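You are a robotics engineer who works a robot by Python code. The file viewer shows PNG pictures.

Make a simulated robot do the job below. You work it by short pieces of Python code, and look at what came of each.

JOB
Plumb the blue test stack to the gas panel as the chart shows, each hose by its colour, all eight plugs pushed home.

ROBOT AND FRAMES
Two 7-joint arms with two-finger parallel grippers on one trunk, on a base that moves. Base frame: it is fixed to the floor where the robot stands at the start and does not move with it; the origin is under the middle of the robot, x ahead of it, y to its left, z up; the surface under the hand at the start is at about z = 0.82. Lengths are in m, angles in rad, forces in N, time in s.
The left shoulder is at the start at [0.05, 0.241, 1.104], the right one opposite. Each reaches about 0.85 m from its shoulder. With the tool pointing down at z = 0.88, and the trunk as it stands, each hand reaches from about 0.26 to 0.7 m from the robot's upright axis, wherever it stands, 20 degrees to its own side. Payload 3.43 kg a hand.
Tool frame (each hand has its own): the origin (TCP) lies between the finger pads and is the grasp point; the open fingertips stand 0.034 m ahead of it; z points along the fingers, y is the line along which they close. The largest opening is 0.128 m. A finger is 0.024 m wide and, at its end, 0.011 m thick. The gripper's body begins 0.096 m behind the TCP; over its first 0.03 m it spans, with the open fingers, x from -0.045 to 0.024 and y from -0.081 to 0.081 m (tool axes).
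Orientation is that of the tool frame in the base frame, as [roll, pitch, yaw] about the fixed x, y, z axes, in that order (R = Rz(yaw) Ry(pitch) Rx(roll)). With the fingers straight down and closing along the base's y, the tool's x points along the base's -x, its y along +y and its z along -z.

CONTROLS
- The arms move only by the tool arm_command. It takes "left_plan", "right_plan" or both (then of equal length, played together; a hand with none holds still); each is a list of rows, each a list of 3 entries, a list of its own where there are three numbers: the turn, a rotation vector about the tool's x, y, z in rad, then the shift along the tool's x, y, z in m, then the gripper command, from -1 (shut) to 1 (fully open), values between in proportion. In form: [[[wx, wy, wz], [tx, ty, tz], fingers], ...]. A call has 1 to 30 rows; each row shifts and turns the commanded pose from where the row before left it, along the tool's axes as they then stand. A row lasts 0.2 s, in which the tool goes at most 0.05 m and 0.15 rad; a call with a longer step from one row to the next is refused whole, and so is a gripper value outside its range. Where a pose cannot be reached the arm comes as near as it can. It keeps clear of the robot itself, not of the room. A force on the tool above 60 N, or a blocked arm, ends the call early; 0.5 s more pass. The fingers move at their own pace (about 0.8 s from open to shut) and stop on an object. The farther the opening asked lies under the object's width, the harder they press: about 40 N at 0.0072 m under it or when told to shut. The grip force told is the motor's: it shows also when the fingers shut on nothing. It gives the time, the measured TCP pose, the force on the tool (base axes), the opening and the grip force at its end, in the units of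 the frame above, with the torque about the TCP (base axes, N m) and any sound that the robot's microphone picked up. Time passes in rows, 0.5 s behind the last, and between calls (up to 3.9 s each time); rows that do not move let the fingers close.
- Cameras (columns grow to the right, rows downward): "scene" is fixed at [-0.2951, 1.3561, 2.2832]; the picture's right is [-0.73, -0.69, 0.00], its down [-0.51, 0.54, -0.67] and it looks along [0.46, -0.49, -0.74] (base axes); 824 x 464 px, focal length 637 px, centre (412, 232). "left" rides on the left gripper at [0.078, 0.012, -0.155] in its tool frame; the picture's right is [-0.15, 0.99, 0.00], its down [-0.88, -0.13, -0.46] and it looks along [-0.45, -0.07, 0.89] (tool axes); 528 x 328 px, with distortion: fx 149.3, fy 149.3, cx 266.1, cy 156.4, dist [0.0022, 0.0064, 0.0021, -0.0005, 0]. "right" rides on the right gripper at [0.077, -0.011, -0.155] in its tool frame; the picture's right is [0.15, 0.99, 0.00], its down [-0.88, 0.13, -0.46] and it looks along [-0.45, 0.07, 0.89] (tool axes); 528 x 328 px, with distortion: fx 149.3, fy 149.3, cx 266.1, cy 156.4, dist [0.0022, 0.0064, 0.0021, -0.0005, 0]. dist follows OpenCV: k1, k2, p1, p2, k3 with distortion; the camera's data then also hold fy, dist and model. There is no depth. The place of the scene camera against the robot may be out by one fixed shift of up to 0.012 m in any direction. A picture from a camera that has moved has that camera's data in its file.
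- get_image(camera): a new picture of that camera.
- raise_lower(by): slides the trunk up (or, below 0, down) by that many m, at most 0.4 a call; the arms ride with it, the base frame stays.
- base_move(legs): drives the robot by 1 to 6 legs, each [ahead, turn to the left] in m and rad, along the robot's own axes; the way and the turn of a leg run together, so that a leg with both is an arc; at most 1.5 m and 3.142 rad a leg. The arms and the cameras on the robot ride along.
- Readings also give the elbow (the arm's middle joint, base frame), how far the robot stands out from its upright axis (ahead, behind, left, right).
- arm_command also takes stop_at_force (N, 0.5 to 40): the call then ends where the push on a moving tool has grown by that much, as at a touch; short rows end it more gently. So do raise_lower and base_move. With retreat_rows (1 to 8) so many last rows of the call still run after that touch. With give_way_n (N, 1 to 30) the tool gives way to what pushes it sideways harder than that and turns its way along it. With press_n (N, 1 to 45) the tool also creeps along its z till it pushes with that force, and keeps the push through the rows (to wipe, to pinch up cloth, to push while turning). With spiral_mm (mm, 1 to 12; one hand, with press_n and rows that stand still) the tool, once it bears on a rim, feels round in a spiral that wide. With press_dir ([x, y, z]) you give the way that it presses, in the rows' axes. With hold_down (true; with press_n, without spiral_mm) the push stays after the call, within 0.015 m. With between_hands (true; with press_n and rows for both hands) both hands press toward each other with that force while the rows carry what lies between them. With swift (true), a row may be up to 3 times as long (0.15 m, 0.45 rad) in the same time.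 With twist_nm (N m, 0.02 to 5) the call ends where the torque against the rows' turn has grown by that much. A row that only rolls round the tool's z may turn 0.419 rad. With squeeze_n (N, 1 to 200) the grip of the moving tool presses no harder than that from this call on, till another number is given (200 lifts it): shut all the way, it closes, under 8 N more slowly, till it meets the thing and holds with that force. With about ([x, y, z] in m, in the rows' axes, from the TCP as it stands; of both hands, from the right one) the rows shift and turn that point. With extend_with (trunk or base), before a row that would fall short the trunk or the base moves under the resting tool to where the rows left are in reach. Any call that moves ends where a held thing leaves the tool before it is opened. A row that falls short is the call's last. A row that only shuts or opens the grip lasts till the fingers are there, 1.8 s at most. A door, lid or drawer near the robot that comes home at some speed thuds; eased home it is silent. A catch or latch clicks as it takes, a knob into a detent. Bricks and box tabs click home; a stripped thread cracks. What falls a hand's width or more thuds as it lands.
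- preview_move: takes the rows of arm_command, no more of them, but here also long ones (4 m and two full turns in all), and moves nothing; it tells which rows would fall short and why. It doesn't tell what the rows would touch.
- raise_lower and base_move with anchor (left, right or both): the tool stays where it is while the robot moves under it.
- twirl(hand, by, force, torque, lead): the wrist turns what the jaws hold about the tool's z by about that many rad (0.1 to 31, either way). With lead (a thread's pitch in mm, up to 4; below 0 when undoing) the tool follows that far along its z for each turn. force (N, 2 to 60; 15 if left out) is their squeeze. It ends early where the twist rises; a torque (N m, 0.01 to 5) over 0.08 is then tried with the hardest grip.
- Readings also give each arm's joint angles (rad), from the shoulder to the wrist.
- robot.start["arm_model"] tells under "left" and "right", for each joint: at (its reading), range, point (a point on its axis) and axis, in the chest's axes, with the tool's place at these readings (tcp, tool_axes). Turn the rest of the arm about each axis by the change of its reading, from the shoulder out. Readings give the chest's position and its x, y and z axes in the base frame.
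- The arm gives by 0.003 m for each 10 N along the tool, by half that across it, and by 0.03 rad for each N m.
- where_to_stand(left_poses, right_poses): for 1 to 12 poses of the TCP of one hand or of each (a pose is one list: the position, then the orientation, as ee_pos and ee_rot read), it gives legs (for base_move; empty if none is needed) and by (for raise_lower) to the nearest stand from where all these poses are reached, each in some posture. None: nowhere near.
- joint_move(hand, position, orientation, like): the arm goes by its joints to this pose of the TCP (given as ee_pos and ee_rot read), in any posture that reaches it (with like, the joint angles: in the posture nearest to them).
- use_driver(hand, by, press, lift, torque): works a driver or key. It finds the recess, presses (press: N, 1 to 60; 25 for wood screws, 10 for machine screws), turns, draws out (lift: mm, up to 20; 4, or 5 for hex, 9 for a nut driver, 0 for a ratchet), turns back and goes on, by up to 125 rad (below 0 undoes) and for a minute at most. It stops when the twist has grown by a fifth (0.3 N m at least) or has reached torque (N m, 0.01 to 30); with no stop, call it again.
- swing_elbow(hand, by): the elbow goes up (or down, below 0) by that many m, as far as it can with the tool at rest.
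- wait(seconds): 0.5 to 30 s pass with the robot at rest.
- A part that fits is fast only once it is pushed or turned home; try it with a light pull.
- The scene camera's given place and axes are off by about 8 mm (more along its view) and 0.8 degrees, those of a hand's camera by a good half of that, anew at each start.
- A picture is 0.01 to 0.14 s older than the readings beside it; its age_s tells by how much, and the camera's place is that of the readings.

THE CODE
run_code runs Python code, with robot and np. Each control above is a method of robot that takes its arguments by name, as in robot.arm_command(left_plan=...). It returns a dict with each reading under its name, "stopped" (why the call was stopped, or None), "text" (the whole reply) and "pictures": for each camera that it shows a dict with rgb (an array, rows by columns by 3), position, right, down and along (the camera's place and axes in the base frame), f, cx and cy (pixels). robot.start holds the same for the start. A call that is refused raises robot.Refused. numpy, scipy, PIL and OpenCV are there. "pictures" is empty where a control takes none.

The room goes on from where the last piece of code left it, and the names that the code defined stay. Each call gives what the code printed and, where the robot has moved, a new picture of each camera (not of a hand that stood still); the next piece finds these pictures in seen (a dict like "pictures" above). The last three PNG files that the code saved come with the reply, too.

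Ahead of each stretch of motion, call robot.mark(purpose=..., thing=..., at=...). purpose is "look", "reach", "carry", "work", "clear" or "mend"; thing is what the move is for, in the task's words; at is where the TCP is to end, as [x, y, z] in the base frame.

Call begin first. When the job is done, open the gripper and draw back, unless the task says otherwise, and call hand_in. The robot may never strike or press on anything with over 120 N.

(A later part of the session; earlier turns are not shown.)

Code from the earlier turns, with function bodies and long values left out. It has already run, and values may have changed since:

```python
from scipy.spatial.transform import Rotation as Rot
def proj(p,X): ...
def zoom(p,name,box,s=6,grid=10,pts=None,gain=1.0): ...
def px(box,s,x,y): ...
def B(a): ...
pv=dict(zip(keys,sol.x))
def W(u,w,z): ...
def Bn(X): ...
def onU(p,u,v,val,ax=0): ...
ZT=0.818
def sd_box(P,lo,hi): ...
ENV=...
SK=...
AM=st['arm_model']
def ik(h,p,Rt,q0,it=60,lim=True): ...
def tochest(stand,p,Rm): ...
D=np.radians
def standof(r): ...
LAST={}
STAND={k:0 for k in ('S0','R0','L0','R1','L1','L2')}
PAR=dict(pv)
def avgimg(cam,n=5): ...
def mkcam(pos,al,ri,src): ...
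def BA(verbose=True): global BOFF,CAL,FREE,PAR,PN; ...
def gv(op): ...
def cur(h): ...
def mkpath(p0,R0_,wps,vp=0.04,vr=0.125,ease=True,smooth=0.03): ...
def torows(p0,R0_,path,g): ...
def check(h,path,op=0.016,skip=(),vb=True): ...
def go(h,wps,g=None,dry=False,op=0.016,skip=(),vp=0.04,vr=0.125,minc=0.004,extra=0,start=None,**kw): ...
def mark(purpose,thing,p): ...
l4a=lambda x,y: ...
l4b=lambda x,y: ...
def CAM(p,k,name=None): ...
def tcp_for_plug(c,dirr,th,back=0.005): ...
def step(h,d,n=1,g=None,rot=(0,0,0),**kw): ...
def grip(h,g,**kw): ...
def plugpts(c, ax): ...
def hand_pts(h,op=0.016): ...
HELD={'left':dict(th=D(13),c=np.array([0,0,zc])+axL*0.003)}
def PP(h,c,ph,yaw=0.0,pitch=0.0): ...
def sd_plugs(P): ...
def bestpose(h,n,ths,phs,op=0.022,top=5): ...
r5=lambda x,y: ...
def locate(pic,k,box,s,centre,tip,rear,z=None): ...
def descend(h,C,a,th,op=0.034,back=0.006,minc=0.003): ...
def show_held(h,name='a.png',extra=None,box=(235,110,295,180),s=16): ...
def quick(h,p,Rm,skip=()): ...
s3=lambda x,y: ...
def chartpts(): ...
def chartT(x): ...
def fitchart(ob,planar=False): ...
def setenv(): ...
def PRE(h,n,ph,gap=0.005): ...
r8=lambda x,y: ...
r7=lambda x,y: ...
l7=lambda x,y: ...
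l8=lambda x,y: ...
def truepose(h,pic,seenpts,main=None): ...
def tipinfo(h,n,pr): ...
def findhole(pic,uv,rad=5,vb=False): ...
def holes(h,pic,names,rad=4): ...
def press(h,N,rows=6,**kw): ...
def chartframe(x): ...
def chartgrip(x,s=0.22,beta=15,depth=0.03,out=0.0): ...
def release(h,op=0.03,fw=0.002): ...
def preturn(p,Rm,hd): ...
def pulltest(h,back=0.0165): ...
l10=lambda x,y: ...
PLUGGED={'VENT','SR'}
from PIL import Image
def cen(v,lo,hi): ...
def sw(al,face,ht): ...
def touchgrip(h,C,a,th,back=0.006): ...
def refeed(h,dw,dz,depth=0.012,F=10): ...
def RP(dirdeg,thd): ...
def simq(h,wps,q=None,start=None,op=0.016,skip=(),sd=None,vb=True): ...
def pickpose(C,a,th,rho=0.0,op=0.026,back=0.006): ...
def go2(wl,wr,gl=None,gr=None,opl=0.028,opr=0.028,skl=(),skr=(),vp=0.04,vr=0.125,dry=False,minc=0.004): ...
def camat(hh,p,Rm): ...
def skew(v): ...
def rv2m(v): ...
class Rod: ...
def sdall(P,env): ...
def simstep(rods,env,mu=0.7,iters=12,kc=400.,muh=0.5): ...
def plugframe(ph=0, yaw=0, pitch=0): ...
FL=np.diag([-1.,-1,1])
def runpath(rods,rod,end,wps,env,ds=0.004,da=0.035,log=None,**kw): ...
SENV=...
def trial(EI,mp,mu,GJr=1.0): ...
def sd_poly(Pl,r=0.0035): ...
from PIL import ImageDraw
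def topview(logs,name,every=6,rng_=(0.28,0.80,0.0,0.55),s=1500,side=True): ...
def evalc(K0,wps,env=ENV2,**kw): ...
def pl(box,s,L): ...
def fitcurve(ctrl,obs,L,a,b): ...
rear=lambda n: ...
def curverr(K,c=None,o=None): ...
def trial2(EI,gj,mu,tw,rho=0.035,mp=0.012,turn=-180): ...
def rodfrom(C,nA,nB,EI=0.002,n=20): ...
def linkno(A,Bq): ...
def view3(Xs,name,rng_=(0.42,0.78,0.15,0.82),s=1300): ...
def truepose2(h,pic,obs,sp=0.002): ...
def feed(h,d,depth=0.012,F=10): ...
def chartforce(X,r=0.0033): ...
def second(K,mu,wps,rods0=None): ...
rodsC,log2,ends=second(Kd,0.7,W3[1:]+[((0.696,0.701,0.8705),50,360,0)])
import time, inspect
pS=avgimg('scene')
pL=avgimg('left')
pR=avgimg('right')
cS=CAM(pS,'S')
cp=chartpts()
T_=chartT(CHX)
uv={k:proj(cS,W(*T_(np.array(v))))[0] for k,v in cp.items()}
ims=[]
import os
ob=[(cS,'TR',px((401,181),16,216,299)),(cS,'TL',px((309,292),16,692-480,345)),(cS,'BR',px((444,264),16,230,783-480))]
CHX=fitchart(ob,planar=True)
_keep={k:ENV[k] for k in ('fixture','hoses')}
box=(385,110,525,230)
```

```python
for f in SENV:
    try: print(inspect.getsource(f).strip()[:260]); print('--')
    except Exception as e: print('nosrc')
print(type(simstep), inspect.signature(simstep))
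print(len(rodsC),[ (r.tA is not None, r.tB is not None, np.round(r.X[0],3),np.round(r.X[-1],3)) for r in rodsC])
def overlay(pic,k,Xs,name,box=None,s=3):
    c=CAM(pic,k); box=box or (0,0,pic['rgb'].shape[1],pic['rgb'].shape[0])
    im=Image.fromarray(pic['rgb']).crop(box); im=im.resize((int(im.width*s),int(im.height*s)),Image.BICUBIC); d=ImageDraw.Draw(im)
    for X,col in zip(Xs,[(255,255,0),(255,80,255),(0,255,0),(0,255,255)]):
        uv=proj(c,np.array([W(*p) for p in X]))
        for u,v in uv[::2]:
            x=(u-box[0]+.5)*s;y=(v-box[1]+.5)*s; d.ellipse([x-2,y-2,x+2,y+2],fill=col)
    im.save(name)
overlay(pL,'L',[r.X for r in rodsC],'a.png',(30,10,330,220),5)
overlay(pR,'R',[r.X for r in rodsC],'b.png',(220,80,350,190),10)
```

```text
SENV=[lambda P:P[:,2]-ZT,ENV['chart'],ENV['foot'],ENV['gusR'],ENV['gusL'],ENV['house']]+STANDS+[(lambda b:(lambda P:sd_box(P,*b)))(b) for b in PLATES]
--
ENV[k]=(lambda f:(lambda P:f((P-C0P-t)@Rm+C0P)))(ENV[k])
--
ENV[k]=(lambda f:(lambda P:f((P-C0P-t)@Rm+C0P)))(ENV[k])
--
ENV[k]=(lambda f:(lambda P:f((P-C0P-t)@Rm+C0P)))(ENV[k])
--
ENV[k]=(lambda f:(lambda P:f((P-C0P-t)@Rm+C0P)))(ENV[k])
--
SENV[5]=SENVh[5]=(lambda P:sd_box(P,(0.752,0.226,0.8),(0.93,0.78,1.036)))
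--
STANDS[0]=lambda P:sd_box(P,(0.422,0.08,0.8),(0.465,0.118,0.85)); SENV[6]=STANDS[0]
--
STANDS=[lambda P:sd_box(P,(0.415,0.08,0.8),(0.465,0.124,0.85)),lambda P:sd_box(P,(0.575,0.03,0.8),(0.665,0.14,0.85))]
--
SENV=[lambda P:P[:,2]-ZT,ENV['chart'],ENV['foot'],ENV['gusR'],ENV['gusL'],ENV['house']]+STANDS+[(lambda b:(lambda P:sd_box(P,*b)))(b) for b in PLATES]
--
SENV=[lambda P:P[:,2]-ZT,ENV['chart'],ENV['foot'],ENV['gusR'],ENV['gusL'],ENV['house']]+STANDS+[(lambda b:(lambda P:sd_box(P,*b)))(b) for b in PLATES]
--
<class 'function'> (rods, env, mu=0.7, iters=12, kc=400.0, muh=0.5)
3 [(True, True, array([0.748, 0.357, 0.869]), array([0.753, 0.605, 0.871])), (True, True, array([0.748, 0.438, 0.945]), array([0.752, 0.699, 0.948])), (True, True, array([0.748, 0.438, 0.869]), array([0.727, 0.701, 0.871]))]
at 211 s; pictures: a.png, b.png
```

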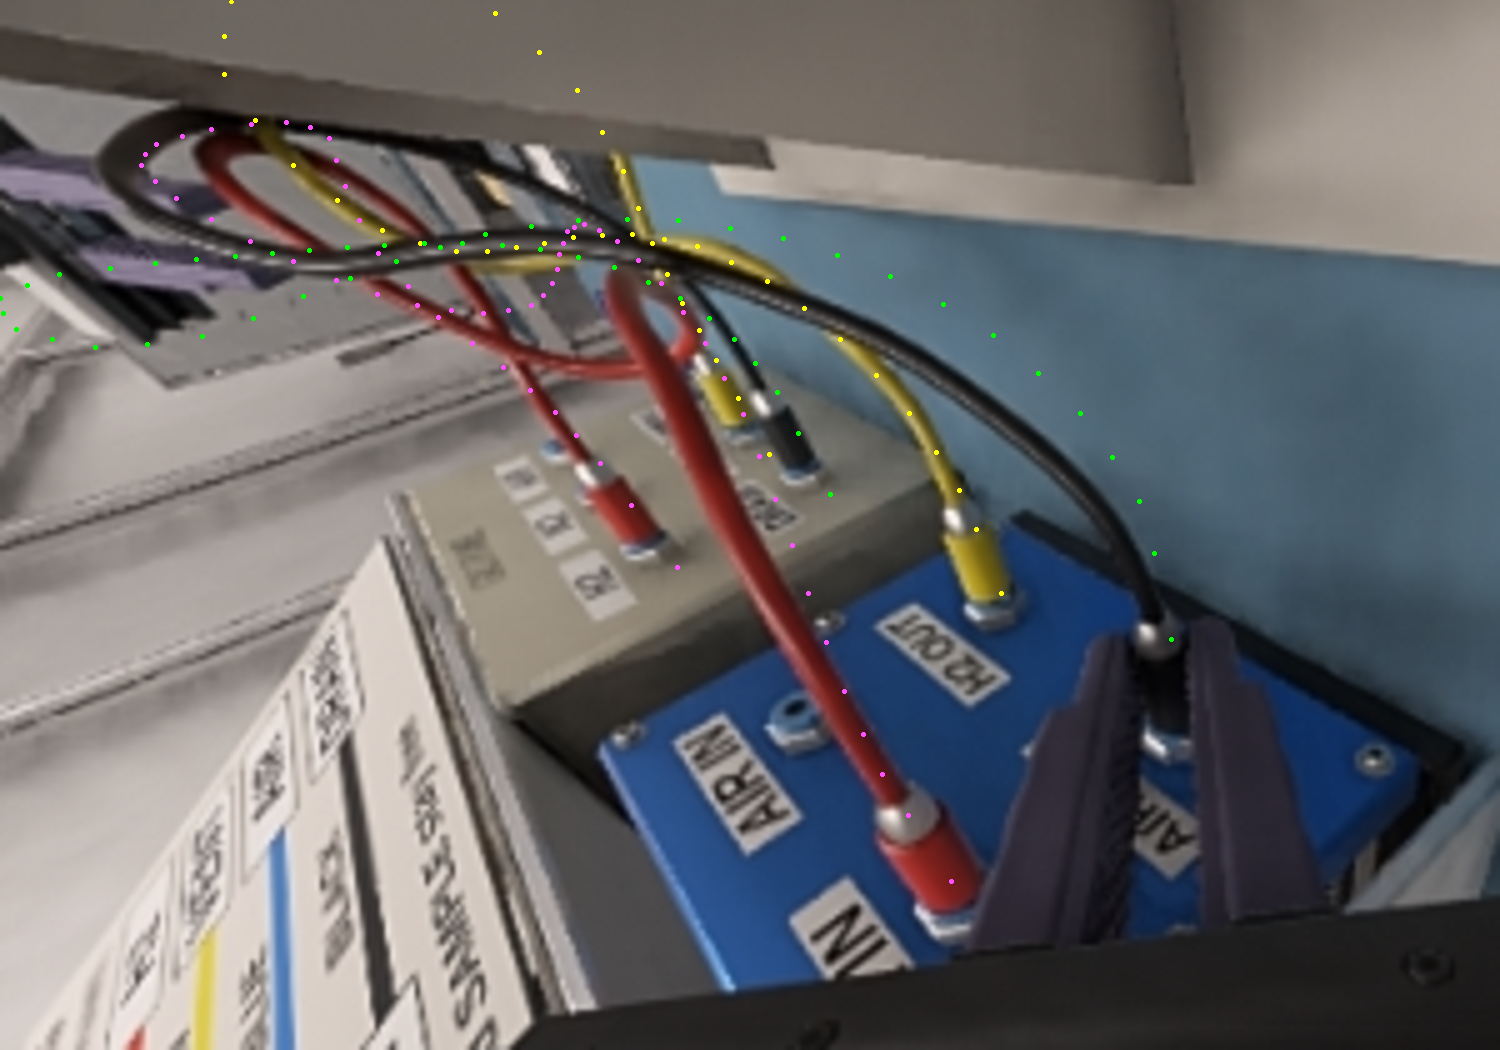

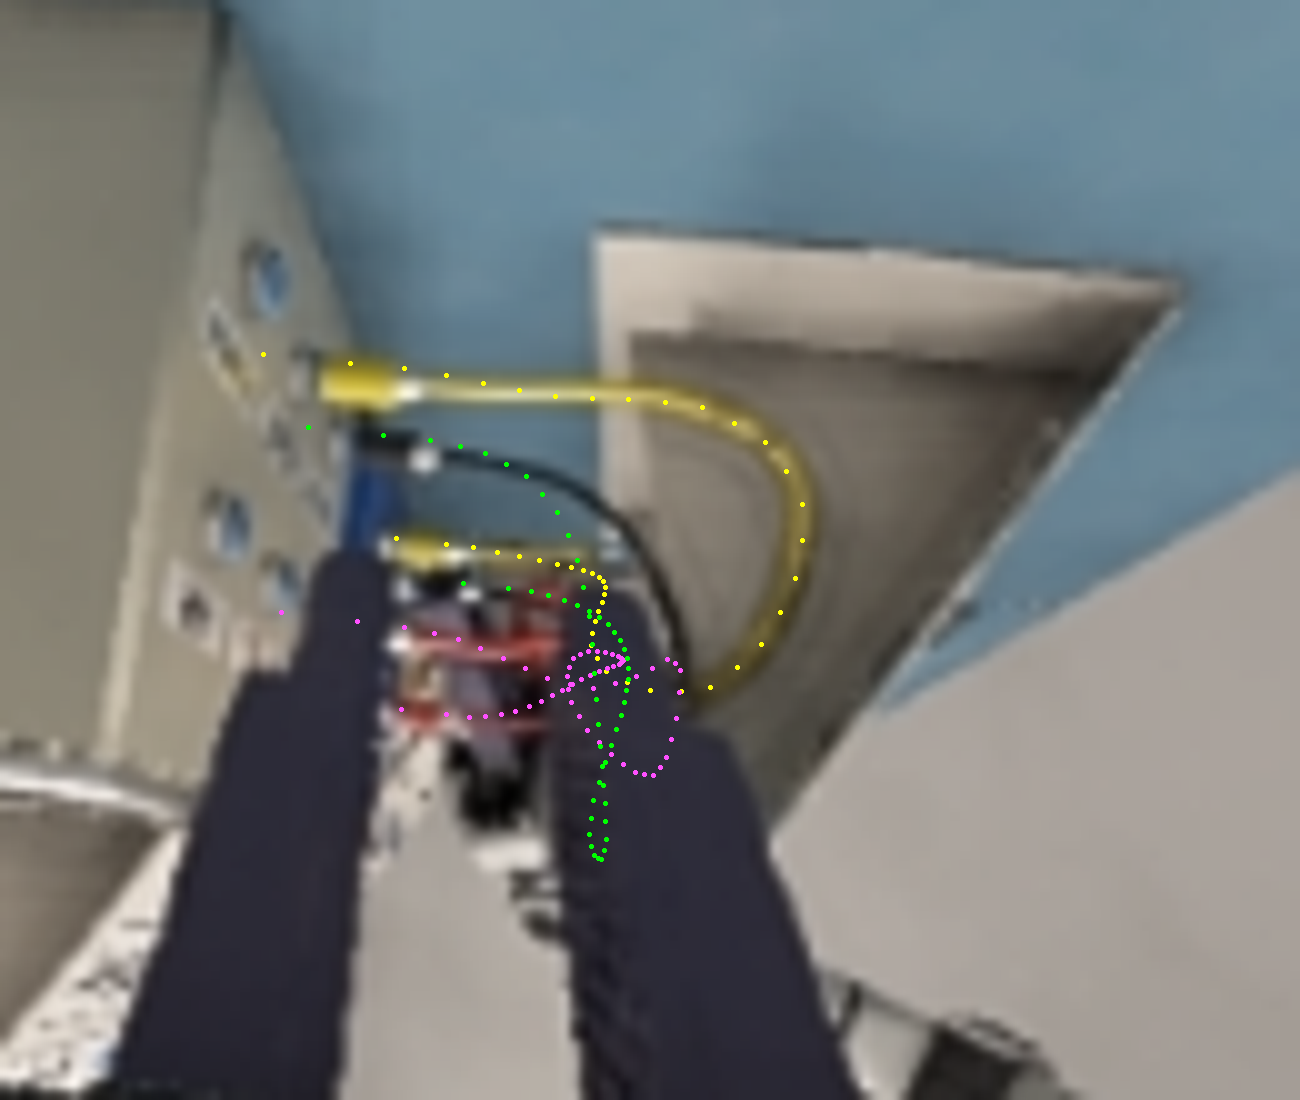

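```python
import copy
FIXB=[((0.567,0.032,0.849),(0.668,0.151,0.852)),((0.566,-0.124,0.849),(0.667,-0.002,0.852)),((0.56,-0.27,0.849),(0.661,-0.147,0.852)),((0.408,0.073,0.849),(0.471,0.135,0.852))]
FIXS=[((b[0][0]+.01,b[0][1]+.01,0.8),(b[1][0]-.01,b[1][1]-.01,0.85)) for b in FIXB]+[((0.602,-0.072,0.85),(0.63,-0.044,0.89))]
mkbox=lambda b:(lambda P:sd_box(P,*b))
def benv():
    return [lambda P:P[:,2]-ZT,ENV['chart'],ENV['foot'],ENV['gusR'],ENV['gusL'],mkbox(((0.752,0.226,0.8),(0.93,0.78,1.036))),mkbox(((0.735,0.226,0.8),(0.93,0.255,1.036))),ENV['pchart'],ENV['wall']]+[mkbox(b) for b in FIXB+FIXS]
BENV=benv()
# relax the three fitted hoses against the easel where it now stands
rods3=copy.deepcopy(rodsC); K=rods3[2]; K.tB=(SK['SL']+[0.018,0,0],K.tB[1])
t0=time.time()
for i in range(15): simstep(rods3,BENV,mu=0.3)
print(time.time()-t0,[np.round(chartforce(r.X),2) for r in rods3])
HST=[sd_poly(r.X[::2]) for r in rods3]
def newblue(first,EI=0.002):
    C,a=((0.7706,0.0225),83) if first=='b2' else ((0.8314,0.0143),83)
    K=Rod(L=0.517,turn=np.pi if first=='b2' else -np.pi,EI=EI,GJ=EI,rho=0.07,mp=0.012,bend=0.095)
    K.lay(np.array([C[0]+0.031*np.cos(D(a)),C[1]+0.031*np.sin(D(a)),ZT+0.008]),plugframe(0,a)@FL)
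    for i in range(4): simstep([K],BENV)
    return K
KA=newblue('b2'); print(np.round(KA.X[[2,len(KA.X)//2,-3]],3))
KB=newblue('b1'); print(np.round(KB.X[[2,len(KB.X)//2,-3]],3))
def draw3(Xs,name,rng_=(0.42,0.95,-0.3,0.8),s=900,zr=(0.8,1.3)):
    u0,u1,w0,w1=rng_; Wd=int((w1-w0)*s); H1=int((u1-u0)*s); H2=int((zr[1]-zr[0])*s); im=Image.new('RGB',(Wd+H1,H1+H2),'white'); d=ImageDraw.Draw(im)
    fs=[lambda p:((w1-p[1])*s,(u1-p[0])*s),lambda p:((w1-p[1])*s,H1+(zr[1]-p[2])*s),lambda p:(Wd+(p[0]-u0)*s,H1+(zr[1]-p[2])*s)]
    T_=chartT(CHX); c={k:T_(np.array(v)) for k,v in chartpts().items()}
    for f in fs:
        for lo,hi in FIXB+[((0.735,0.226,ZT),(0.93,0.78,1.036))]:
            a,b=f(lo),f(hi); d.rectangle([min(a[0],b[0]),min(a[1],b[1]),max(a[0],b[0]),max(a[1],b[1])],outline='gray')
        d.line([f(c[k]) for k in ('BR','TR','TL','BL','BR','fR','fL','BL')],fill='orange')
        for r,col in zip(rods3,[(200,190,0),(220,0,0),(0,0,0)]): d.line([f(p) for p in r.X],fill=col,width=3)
        for i,X in enumerate(Xs):
            k=int(200*(1-(i+1)/len(Xs))); d.line([f(p) for p in X],fill=(k,k,255),width=4 if i==len(Xs)-1 else 1); x,y=f(X[-1]); d.ellipse([x-3,y-3,x+3,y+3],fill=(0,160,0))
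    im.save(name)
def runb(K0,end,wps,mu=0.6,env=None,ds=0.006):
    K=copy.deepcopy(K0); log=[]; env=env or BENV+HST
    for w in wps:
        n0=len(log); runpath([K],K,end,[w],env,log=log,ds=ds,da=0.05,mu=mu,iters=10)
        o=-3 if end=='A' else 2; ax=K.R[-1][:,0] if end=='A' else -K.R[0][:,0]
        dp=min(min(sd_box(l[0],*b).min() for b in FIXB) for l in log[n0:]); cf=[chartforce(l[0]) for l in log[n0:]]
        print(np.round(w[0],3),w[1:],'other',np.round(K.X[o],3),np.round(ax,2),'plate',round(dp,3),'F',np.round(log[-1][-1],1),'chart',np.round(cf[-1],2),'max',round(max(np.linalg.norm(c_) for c_ in cf),2))
    return K,log
IN=lambda n,g:SK[n]-[0.031+g,0,0]
t0=time.time()
wA=[((0.7706,0.0225,0.90),0,83,0),((0.76,0.10,1.08),0,83,-20),((0.70,0.25,1.18),0,70,-30),((0.69,0.45,1.18),0,50,-30),((0.68,0.60,1.12),0,30,-20),((0.685,0.606,1.0),-5,5,-5),(IN('AIRIN',0.008),-5,0,0),(IN('AIRIN',-0.018),-5,0,0)]
K1,log=runb(KA,'A',wA); draw3([l[0] for l in log[::12]]+[K1.X],'a.png'); print(time.time()-t0)
wB=[((0.8314,0.0143,0.90),0,83,0),((0.75,0.12,1.0),0,70,-10),((0.69,0.22,0.98),-20,35,-10),(IN('AIR',0.008),-30,0,0),(IN('AIR',-0.018),-30,0,0)]
K2,log=runb(KB,'A',wB); draw3([l[0] for l in log[::8]]+[K2.X],'b.png'); print(time.time()-t0)
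```

```text
0.8081212043762207 [array([0., 0., 0.]), array([-0.22,  0.3 , -0.06]), array([0., 0., 0.])]
[[ 0.771  0.022  0.827]
 [ 0.771 -0.244  0.822]
 [ 0.831  0.015  0.827]]
[[ 0.831  0.014  0.827]
 [ 0.766 -0.245  0.822]
 [ 0.771  0.022  0.827]]
[0.771 0.022 0.9  ] (0, 83, 0) other [0.831 0.016 0.827] [0.05 1.   0.04] plate 0.082 F [ 0.  -0.1 -0.3] chart [0. 0. 0.] max 0.0
[0.76 0.1  1.08] (0, 83, -20) other [0.86  0.039 0.827] [ 0.86  0.51 -0.06] plate 0.002 F [-0.1 -0.1 -0.4] chart [0. 0. 0.] max 0.0
[0.7  0.25 1.18] (0, 70, -30) other [0.865 0.056 0.832] [ 0.82 -0.45 -0.35] plate 0.025 F [ 0.  -0.  -0.5] chart [0. 0. 0.] max 0.0
[0.69 0.45 1.18] (0, 50, -30) other [0.79  0.16  0.833] [ 0.62 -0.69 -0.37] plate 0.059 F [ 0.1 -0.1 -0.6] chart [0. 0. 0.] max 0.0
[0.68 0.6  1.12] (0, 30, -20) other [0.748 0.184 0.836] [ 0.33 -0.83 -0.45] plate 0.088 F [ 0.2 -0.6 -0.6] chart [0. 0. 0.] max 0.0
[0.685 0.606 1.   ] (-5, 5, -5) other [0.743 0.186 0.836] [ 0.24 -0.86 -0.44] plate 0.084 F [ 0.5 -0.   0.2] chart [0. 0. 0.] max 0.0
[0.696 0.606 0.946] (-5, 0, 0) other [0.738 0.191 0.835] [ 0.15 -0.89 -0.44] plate 0.08 F [ 0.3 -0.2  0.1] chart [0. 0. 0.] max 0.0
[0.722 0.606 0.946] (-5, 0, 0) other [0.736 0.195 0.835] [ 0.11 -0.9  -0.43] plate 0.078 F [-1.4 -0.4  0.1] chart [0. 0. 0.] max 0.0
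12.435213565826416
[0.831 0.014 0.9  ] (0, 83, 0) other [0.772 0.023 0.827] [0.19 0.98 0.04] plate 0.084 F [-0.  -0.1 -0.3] chart [0. 0. 0.] max 0.0
[0.75 0.12 1.  ] (0, 70, -10) other [0.771 0.082 0.827] [0.69 0.72 0.02] plate 0.003 F [-0.1 -0.2 -0.4] chart [0. 0. 0.] max 0.0
[0.69 0.22 0.98] (-20, 35, -10) other [0.781 0.093 0.827] [0.74 0.68 0.01] plate 0.002 F [  6.6 -11.8   2.8] chart [0. 0. 0.] max 0.0
[0.691 0.276 0.945] (-30, 0, 0) other [0.782 0.088 0.827] [0.91 0.41 0.06] plate 0.002 F [-0.3 -1.  -0.5] chart [0. 0. 0.] max 0.0
[0.717 0.276 0.945] (-30, 0, 0) other [0.782 0.087 0.827] [0.91 0.4  0.06] plate 0.001 F [-0.5 -1.2 -0.6] chart [0. 0. 0.] max 0.0
16.74678683280945
at 211 s; pictures: a.png, b.png
```

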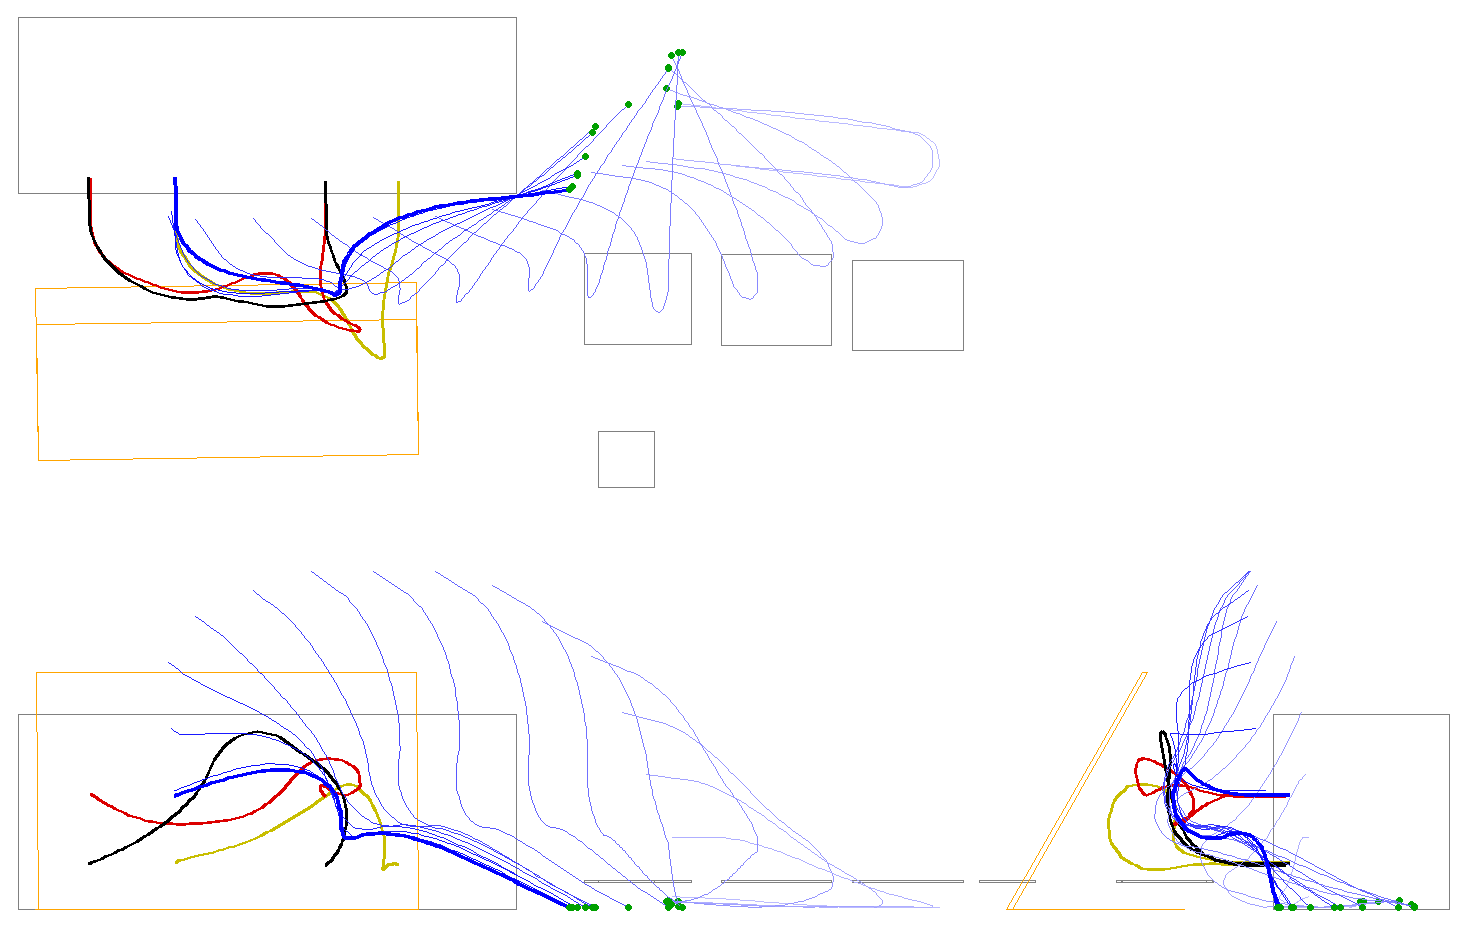

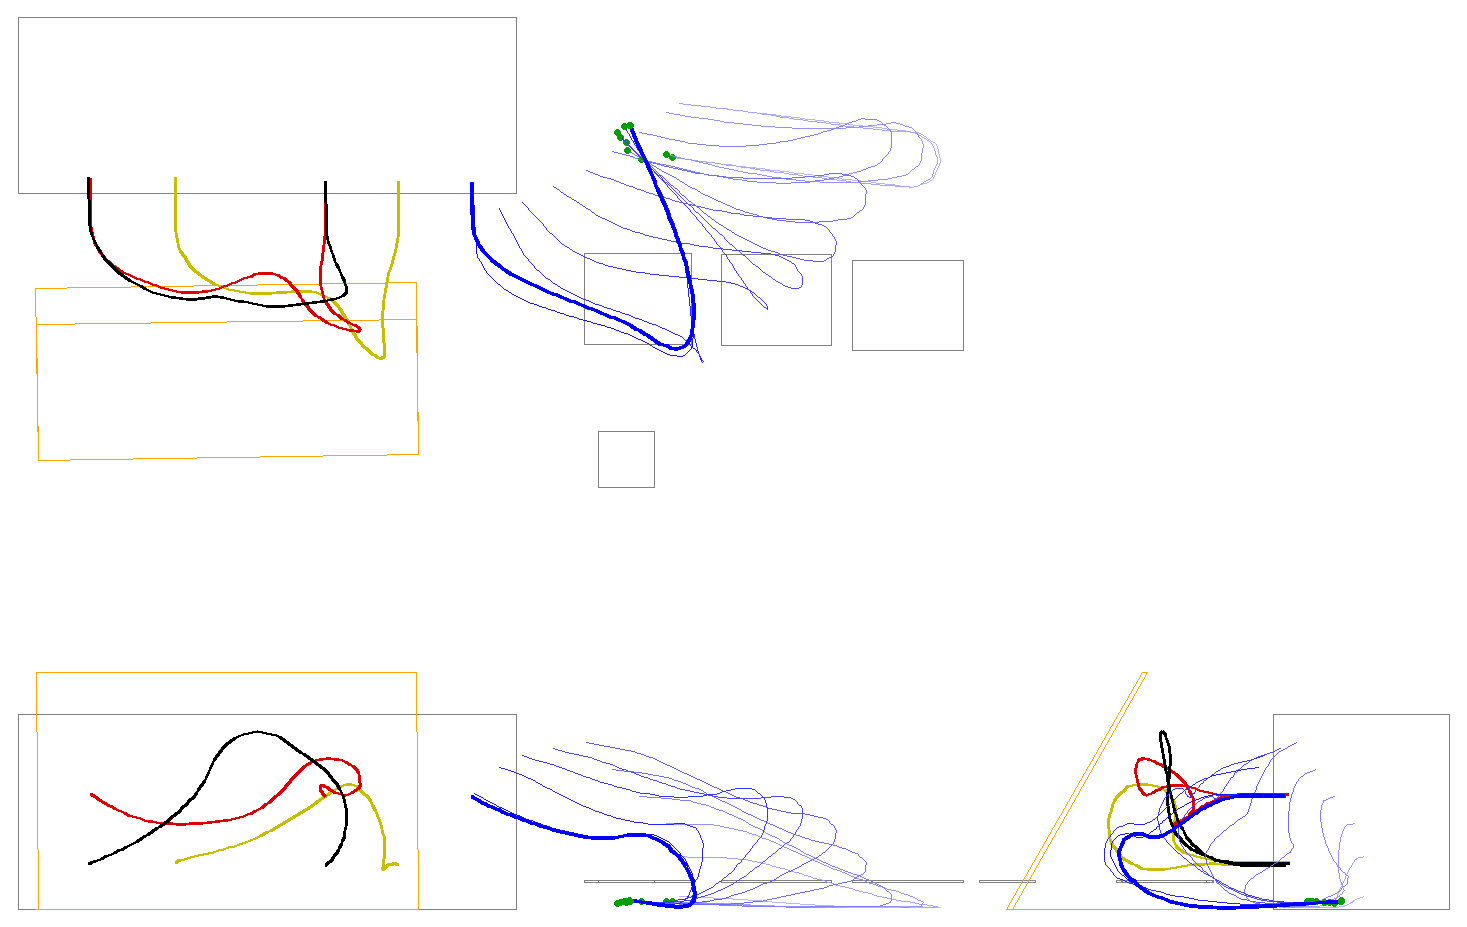

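```python
import os
print(os.cpu_count())
ENV['hoses']=lambda P:np.minimum.reduce([f(P) for f in HST])
bestpose('right','AIRIN',range(4,24,2),range(-30,31,5),op=0.024,top=12)
bestpose('right','AIR',range(5,40,5),range(-70,1,10),op=0.024,top=12)
print({k:v for k,v in LAST.items() if k not in ('pictures','text')})
```

```text
2
AIRIN [(0.0191, 10, 0, 'cam', 'chart'), (0.0182, 10, 5, 'cam', 'chart'), (0.0162, 10, 10, 'cam', 'chart'), (0.0162, 10, -5, 'cam', 'chart'), (0.0161, 8, 0, 'body', 'pchart'), (0.0159, 12, 0, 'cam', 'chart'), (0.0151, 8, 5, 'body', 'pchart'), (0.0151, 8, -5, 'body', 'pchart'), (0.015, 12, 5, 'cam', 'chart'), (0.0136, 8, 10, 'body', 'pchart'), (0.0136, 8, -10, 'body', 'pchart'), (0.013, 12, 10, 'cam', 'chart')]
AIR [(0.0633, 35, -60, 'fing', 'pchart'), (0.0619, 30, -60, 'fing', 'pchart'), (0.0606, 25, -60, 'fing', 'pchart'), (0.0604, 35, -50, 'fing', 'pchart'), (0.0588, 30, -50, 'fing', 'pchart'), (0.0586, 35, -40, 'fing', 'pchart'), (0.0583, 20, -70, 'body', 'fixture'), (0.0577, 15, -70, 'body', 'house'), (0.0565, 25, -70, 'body', 'fixture'), (0.0564, 25, -50, 'body', 'house'), (0.0561, 20, -60, 'body', 'house'), (0.0559, 30, -40, 'fing', 'pchart')]
{'stopped': None, 'time_s': 210.5, 'left_ee_pos': [0.5435, 0.8535, 0.8931], 'left_ee_rot': [-2.246, 0.212, -2.679], 'left_contact_force': [2.6, 1.6, 0.3], 'left_moment': [0.01, -0.05, 0.1], 'left_gripper_width': 0.0139, 'left_grasp_force': 40.1, 'left_joint angles': [1.138, 1.138, -1.443, 1.107, 2.513, -1.021, -0.26], 'left_elbow': [0.1534, 0.9356, 1.13], 'right_ee_pos': [0.6033, 0.1695, 1.0285], 'right_ee_rot': [3.139, 1.017, -1.539], 'right_contact_force': [-0.4, 0.0, 0.5], 'right_moment': [0.0, 0.04, -0.01], 'right_gripper_width': 0.0236, 'right_grasp_force': 0.1, 'right_joint angles': [0.843, 0.867,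 -0.37, 1.199, 1.932, -1.709, -1.271], 'right_elbow': [0.3212, -0.0361, 1.0693], "left joints allow a turn about the tool's z of": [2.793, -3.316], 'trunk travel left (down, up)': [-0.365, 0.036], 'robot x, y, heading': [0.0421, 0.4019, 0.139], 'stands out': [0.582, 0.28, 0.602, 0.555], 'chest position': [0.0427, 0.4021, 1.1911], 'chest axes': [[0.9905, 0.1373, -0.0001], [-0.1373, 0.9905, 0.0], [0.0001, 0.0, 1.0]]}
at 211 s; pictures: none, as the robot has not moved
```

```python
H0=copy.deepcopy(HELD); print(HELD)
th=D(10); pk,Rk,zc=pickpose((0.7706,0.0225),D(83),th); ax=np.array([-np.cos(th),0,np.sin(th)])
HELD['right']=dict(th=th,c=np.array([0,0,zc])+ax*0.006)
print(AM['right']['range'])
wps=[(pk+[0,0,0.055],Rk),(pk,Rk)]+[PP('right',w[0],*w[1:]) for w in wA]
sd0=standof(LAST)
for u_,hd in ((0.125,20),(0.125,32),(0.19,15),(0.19,30)):
    sd=(u_,0.385,D(hd),1.2); print('stand',sd)
    p0,R0=cur('right'); 
    simq('right',wps,start=(p0,R0),q=ik('right',*tochest(sd,p0,R0),np.array(LAST['right_joint angles']))[0],op=0.016,skip=[('fing','table'),('fing','socks'),('fing','house')],sd=sd)
```

```text
{'left': {'th': np.float64(0.33161255787892263), 'c': array([-0.0045,  0.    ,  0.0324])}, 'right': {'th': np.float64(0.22689280275926285), 'c': array([-0.0058,  0.    ,  0.0315])}}
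[[-1.15192, 2.96706], [-0.40143, 2.56563], [-2.56563, 2.56563], [0.03491, 2.51327], [-2.86234, 2.86234], [-2.00713, 2.00713], [-3.00197, 3.00197]]
stand (0.125, 0.385, np.float64(0.3490658503988659), 1.2)
[0.769 0.012 0.909] hand (0.026, 'fing', 'fixture') arm (0.141, 'wall') err 0.0001 q [-1.05  2.14  0.29  1.02  2.52 -1.08 -1.55] el [ 0.49 -0.01  1.27]
[0.769 0.012 0.854] hand (0.051, 'fing', 'fixture') arm (0.141, 'wall') err 0.0071 q [-1.15  2.26  0.07  1.02  2.86 -0.9  -1.72] el [0.51 0.02 1.26]
[0.769 0.012 0.928] hand (0.052, 'fing', 'fixture') arm (0.141, 'wall') err 0.0 q [-0.96  2.28 -0.01  1.03  2.82 -1.04 -1.68] el [0.5  0.02 1.3 ]
[0.758 0.081 1.102] hand (0.067, 'fing', 'fixture') arm (0.145, 'wall') err 0.0 q [-0.55  2.21  0.06  1.08  2.86 -1.35 -1.57] el [ 0.45 -0.02  1.35]
[0.692 0.228 1.198] hand (0.09, 'fing', 'pchart') arm (0.182, 'wall') err 0.0 q [-0.06  2.3   0.01  1.69  2.86 -0.98 -0.98] el [ 0.36 -0.03  1.41]
[0.675 0.432 1.198] hand (0.086, 'fing', 'pchart') arm (0.15, 'gusR') err 0.0002 q [-0.4   2.57  0.62  1.87  2.23 -0.64  0.3 ] el [0.42 0.07 1.44]
[0.663 0.59  1.142] hand (0.069, 'fing', 'chart') arm (0.11, 'gusR') err 0.0924 q [-1.15  2.57  1.46  1.81  1.47 -1.17  1.09] el [0.54 0.12 1.31]
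[0.672 0.602 1.026] hand (0.044, 'body', 'chart') arm (0.047, 'gusR') err 0.136 q [-1.15  2.57  1.22  1.79  1.62 -1.01  1.45] el [0.54 0.12 1.3 ]
[0.685 0.603 0.974] hand (0.021, 'cam', 'chart') arm (0.044, 'gusR') err 0.1537 q [-1.15  2.57  1.1   1.77  1.68 -0.91  1.49] el [0.54 0.12 1.3 ]
[0.711 0.603 0.974] hand (0.016, 'cam', 'chart') arm (0.062, 'gusR') err 0.159 q [-1.15  2.57  1.08  1.72  1.7  -0.89  1.43] el [0.54 0.12 1.3 ]
stand (0.125, 0.385, np.float64(0.5585053606381855), 1.2)
[0.769 0.012 0.909] hand (0.026, 'fing', 'fixture') arm (0.11, 'fixture') err 0.0001 q [-0.52  1.5   0.42  1.19  1.72 -1.41 -1.33] el [ 0.47 -0.05  1.18]
[0.769 0.012 0.854] hand (0.051, 'fing', 'fixture') arm (0.141, 'wall') err 0.0001 q [-0.73  1.68  0.17  1.13  2.12 -1.08 -1.46] el [ 0.49 -0.03  1.22]
[0.769 0.012 0.928] hand (0.052, 'fing', 'fixture') arm (0.141, 'wall') err 0.0001 q [-0.41  1.46  0.42  1.2   1.64 -1.5  -1.31] el [ 0.46 -0.05  1.17]
[0.758 0.081 1.102] hand (0.067, 'fing', 'fixture') arm (0.145, 'wall') err 0.0001 q [-0.25  1.49  0.75  1.23  1.83 -1.83 -1.14] el [ 0.47 -0.05  1.18]
[0.692 0.228 1.198] hand (0.09, 'fing', 'pchart') arm (0.182, 'wall') err 0.0001 q [-0.14  1.44  0.88  1.81  1.92 -1.67 -0.34] el [ 0.47 -0.05  1.17]
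[0.675 0.432 1.198] hand (0.086, 'fing', 'pchart') arm (0.15, 'gusR') err 0.0 q [-0.36  2.11  0.76  2.05  1.81 -1.    0.58] el [0.5  0.03 1.36]
[0.663 0.59  1.142] hand (0.069, 'fing', 'chart') arm (0.097, 'gusR') err 0.0193 q [-1.15  2.57  1.49  1.73  1.45 -1.42  1.19] el [0.59 0.21 1.31]
[0.672 0.602 1.026] hand (0.044, 'body', 'chart') arm (0.058, 'gusR') err 0.0571 q [-1.15  2.57  1.18  1.68  1.64 -1.18  1.54] el [0.59 0.21 1.3 ]
[0.685 0.603 0.974] hand (0.021, 'cam', 'chart') arm (0.066, 'gusR') err 0.0731 q [-1.15  2.57  1.04  1.65  1.72 -1.03  1.56] el [0.59 0.21 1.3 ]
[0.711 0.603 0.974] hand (0.016, 'cam', 'chart') arm (0.083, 'gusR') err 0.077 q [-1.15  2.57  1.01  1.59  1.74 -1.02  1.49] el [0.59 0.21 1.3 ]
stand (0.19, 0.385, np.float64(0.2617993877991494), 1.2)
[0.769 0.012 0.909] hand (0.026, 'fing', 'fixture') arm (0.14, 'fixture') err 0.0002 q [-0.9   2.08  0.3   1.32  2.3  -1.01 -1.38] el [ 0.5  -0.06  1.28]
[0.769 0.012 0.854] hand (0.051, 'fing', 'fixture') arm (0.141, 'wall') err 0.0 q [-1.1   2.1   0.36  1.27  2.35 -0.89 -1.43] el [ 0.52 -0.05  1.26]
[0.769 0.012 0.928] hand (0.052, 'fing', 'fixture') arm (0.141, 'wall') err 0.0 q [-0.84  2.08  0.28  1.33  2.29 -1.05 -1.36] el [ 0.49 -0.06  1.29]
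[0.758 0.081 1.102] hand (0.067, 'fing', 'fixture') arm (0.145, 'wall') err 0.0 q [-0.46  2.    0.36  1.37  2.47 -1.36 -1.29] el [ 0.45 -0.09  1.31]
[0.692 0.228 1.198] hand (0.09, 'fing', 'pchart') arm (0.182, 'wall') err 0.0 q [-0.08  2.03  0.35  1.88  2.47 -1.06 -0.61] el [ 0.4  -0.09  1.34]
[0.675 0.432 1.198] hand (0.086, 'fing', 'pchart') arm (0.15, 'gusR') err 0.0 q [-0.43  2.57  0.82  2.    2.08 -0.68  0.53] el [0.46 0.05 1.44]
[0.663 0.59  1.142] hand (0.069, 'fing', 'chart') arm (0.102, 'gusR') err 0.1202 q [-1.15  2.57  1.52  1.98  1.47 -1.15  1.18] el [0.58 0.08 1.31]
[0.672 0.602 1.026] hand (0.044, 'body', 'chart') arm (0.058, 'gusR') err 0.1607 q [-1.15  2.57  1.27  1.95  1.59 -0.99  1.54] el [0.58 0.08 1.3 ]
[0.685 0.603 0.974] hand (0.021, 'cam', 'chart') arm (0.065, 'gusR') err 0.1763 q [-1.15  2.57  1.16  1.93  1.64 -0.89  1.58] el [0.58 0.08 1.3 ]
[0.711 0.603 0.974] hand (0.016, 'cam', 'chart') arm (0.084, 'gusR') err 0.1797 q [-1.15  2.57  1.14  1.88  1.65 -0.88  1.53] el [0.58 0.08 1.3 ]
stand (0.19, 0.385, np.float64(0.5235987755982988), 1.2)
[0.769 0.012 0.909] hand (0.026, 'fing', 'fixture') arm (0.091, 'fixture') err 0.0001 q [-0.64  1.24  0.77  1.5   1.47 -1.59 -1.21] el [ 0.47 -0.08  1.12]
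[0.769 0.012 0.854] hand (0.051, 'fing', 'fixture') arm (0.141, 'wall') err 0.0 q [-0.62  1.24  0.59  1.45  1.48 -1.43 -1.25] el [ 0.47 -0.08  1.12]
[0.769 0.012 0.928] hand (0.052, 'fing', 'fixture') arm (0.141, 'wall') err 0.0 q [-0.66  1.26  0.83  1.51  1.48 -1.64 -1.2 ] el [ 0.47 -0.08  1.13]
[0.758 0.081 1.102] hand (0.067, 'fing', 'fixture') arm (0.145, 'wall') err 0.0 q [-0.48  1.33  1.1   1.53  1.81 -1.91 -0.99] el [ 0.49 -0.07  1.15]
[0.692 0.228 1.198] hand (0.09, 'fing', 'pchart') arm (0.182, 'wall') err 0.0 q [-0.39  1.39  1.2   2.03  1.99 -1.68 -0.2 ] el [ 0.5  -0.07  1.16]
[0.675 0.432 1.198] hand (0.086, 'fing', 'pchart') arm (0.15, 'gusR') err 0.0 q [-0.52  2.07  1.08  2.21  1.74 -1.15  0.79] el [0.56 0.02 1.34]
[0.663 0.59  1.142] hand (0.069, 'fing', 'chart') arm (0.079, 'gusR') err 0.039 q [-1.15  2.57  1.55  1.91  1.46 -1.45  1.34] el [0.64 0.19 1.31]
[0.672 0.602 1.026] hand (0.044, 'body', 'chart') arm (0.068, 'gusR') err 0.0701 q [-1.15  2.57  1.24  1.85  1.6  -1.19  1.69] el [0.65 0.19 1.3 ]
[0.685 0.603 0.974] hand (0.021, 'cam', 'chart') arm (0.086, 'gusR') err 0.0824 q [-1.15  2.57  1.1   1.82  1.66 -1.05  1.71] el [0.65 0.19 1.3 ]
[0.711 0.603 0.974] hand (0.016, 'cam', 'chart') arm (0.106, 'pchart') err 0.083 q [-1.15  2.57  1.08  1.76  1.68 -1.03  1.65] el [0.65 0.19 1.3 ]
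at 211 s; pictures: none, as the robot has not moved
```

```python
print(robot.start['stands out'] if 'stands out' in robot.start else None); print(STAND if len(str(STAND))<1500 else 'long')
for ph in (0,-10,-20,-30,-40,-50,-60): bestpose('right','AIRIN',range(2,30,2),[ph],op=0.024,top=1)
q0=np.array([-0.5,1.8,1.1,1.8,1.7,-1.2,1.0])
def margin(h,q):
    rg=np.array(AM[h]['range']); return np.minimum(q-rg[:,0],rg[:,1]-q).min()
for ph in (0,-15,-30,-45):
    p,Rm=PRE('right','AIRIN',ph,-0.018)
    for u_ in (0.125,0.19):
        o=[]
        for hd in (20,30,40,50,60):
            for zc_ in (1.2,):
                q,e=ik('right',*tochest((u_,0.385,D(hd),zc_),p,Rm),q0,it=150); o.append((hd,round(e,3),round(margin('right',q),2)))
        print(ph,u_,o)
print(robot.where_to_stand(right_poses=[list(map(float,np.r_[W(*PRE('right','AIRIN',-5,-0.018)[0]),Rot.from_matrix(B(pv['a'])@PRE('right','AIRIN',-5,-0.018)[1]).as_euler('xyz')]))])['text'])
```

```text
[0.417, 0.28, 0.508, 0.301]
{'S0': 0, 'R0': 0, 'L0': 0, 'R1': 0, 'L1': 0, 'L2': 0, 'L3': 1, 'R3': 1, 'L4': 1, 'L5': 1, 'L7': 1, 'R6': 1, 'L8': 1, 'R7': 1, 'R8': 1, 'L9': 1}
AIRIN [(0.0191, 10, 0, 'cam', 'chart')]
AIRIN [(0.0136, 8, -10, 'body', 'pchart')]
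AIRIN [(0.0055, 8, -20, 'cam', 'chart')]
AIRIN [(-0.0014, 8, -30, 'cam', 'chart')]
AIRIN [(-0.0019, 28, -40, 'wrist', 'chart')]
AIRIN [(-0.0018, 12, -50, 'cam', 'chart')]
AIRIN [(-0.0018, 12, -60, 'cam', 'chart')]
0 0.125 [(20, np.float64(0.174), np.float64(0.0)), (30, np.float64(0.107), np.float64(0.0)), (40, np.float64(0.039), np.float64(0.0)), (50, np.float64(0.0), np.float64(0.05)), (60, np.float64(0.0), np.float64(0.17))]
0 0.19 [(20, np.float64(0.164), np.float64(0.0)), (30, np.float64(0.1), np.float64(0.0)), (40, np.float64(0.035), np.float64(0.0)), (50, np.float64(0.0), np.float64(0.09)), (60, np.float64(0.0), np.float64(0.2))]
-15 0.125 [(20, np.float64(0.13), np.float64(0.0)), (30, np.float64(0.06), np.float64(0.0)), (40, np.float64(0.0), np.float64(0.01)), (50, np.float64(0.0), np.float64(0.12)), (60, np.float64(0.0), np.float64(0.27))]
-15 0.19 [(20, np.float64(0.118), np.float64(0.0)), (30, np.float64(0.051), np.float64(0.0)), (40, np.float64(0.0), np.float64(0.03)), (50, np.float64(0.0), np.float64(0.15)), (60, np.float64(0.0), np.float64(0.28))]
-30 0.125 [(20, np.float64(0.093), np.float64(0.0)), (30, np.float64(0.021), np.float64(0.0)), (40, np.float64(0.0), np.float64(0.04)), (50, np.float64(0.0), np.float64(0.15)), (60, np.float64(0.0), np.float64(0.34))]
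-30 0.19 [(20, np.float64(0.079), np.float64(0.0)), (30, np.float64(0.01), np.float64(0.0)), (40, np.float64(0.0), np.float64(0.08)), (50, np.float64(0.0), np.float64(0.18)), (60, np.float64(0.0), np.float64(0.26))]
-45 0.125 [(20, np.float64(0.07), np.float64(0.0)), (30, np.float64(0.0), np.float64(0.0)), (40, np.float64(0.0), np.float64(0.0)), (50, np.float64(0.0), np.float64(0.15)), (60, np.float64(0.0), np.float64(0.4))]
-45 0.19 [(20, np.float64(0.054), np.float64(0.0)), (30, np.float64(0.0), np.float64(0.0)), (40, np.float64(0.0), np.float64(0.0)), (50, np.float64(0.0), np.float64(0.16)), (60, np.float64(0.0), np.float64(0.19))]
legs: [[0.0, -1.571], [-0.15, 0.0], [0.0, 2.094]]
by: 0.0
at 211 s; pictures: scene
```

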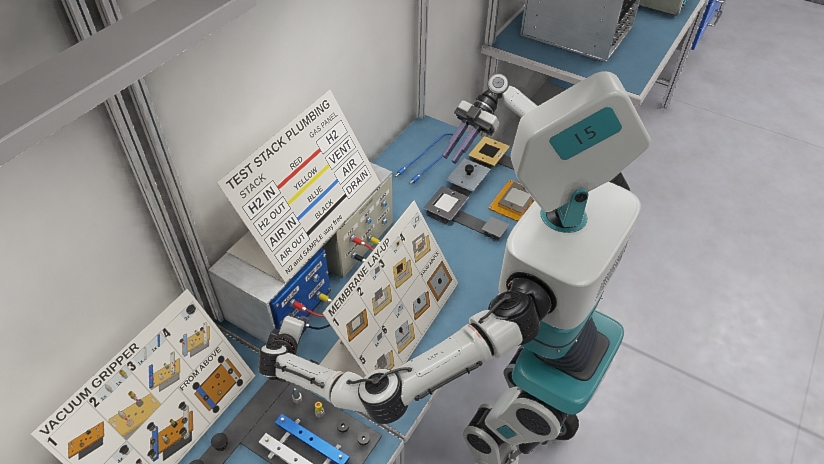

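```python
sd=standof(LAST); cS=CAM(pS,'S'); cR=CAM(pR,'R')
zoom(pS,'a.png',(380,240,680,464),5,gain=1.3)
zoom(pR,'b.png',(330,0,528,260),5,gain=1.3)
print(Bn(cS['position']),Bn(cR['position']))
```

```text
[0.0003 1.3881 2.2794] [ 0.6062 -0.1393  1.0439]
at 211 s; pictures: a.png, b.png
```

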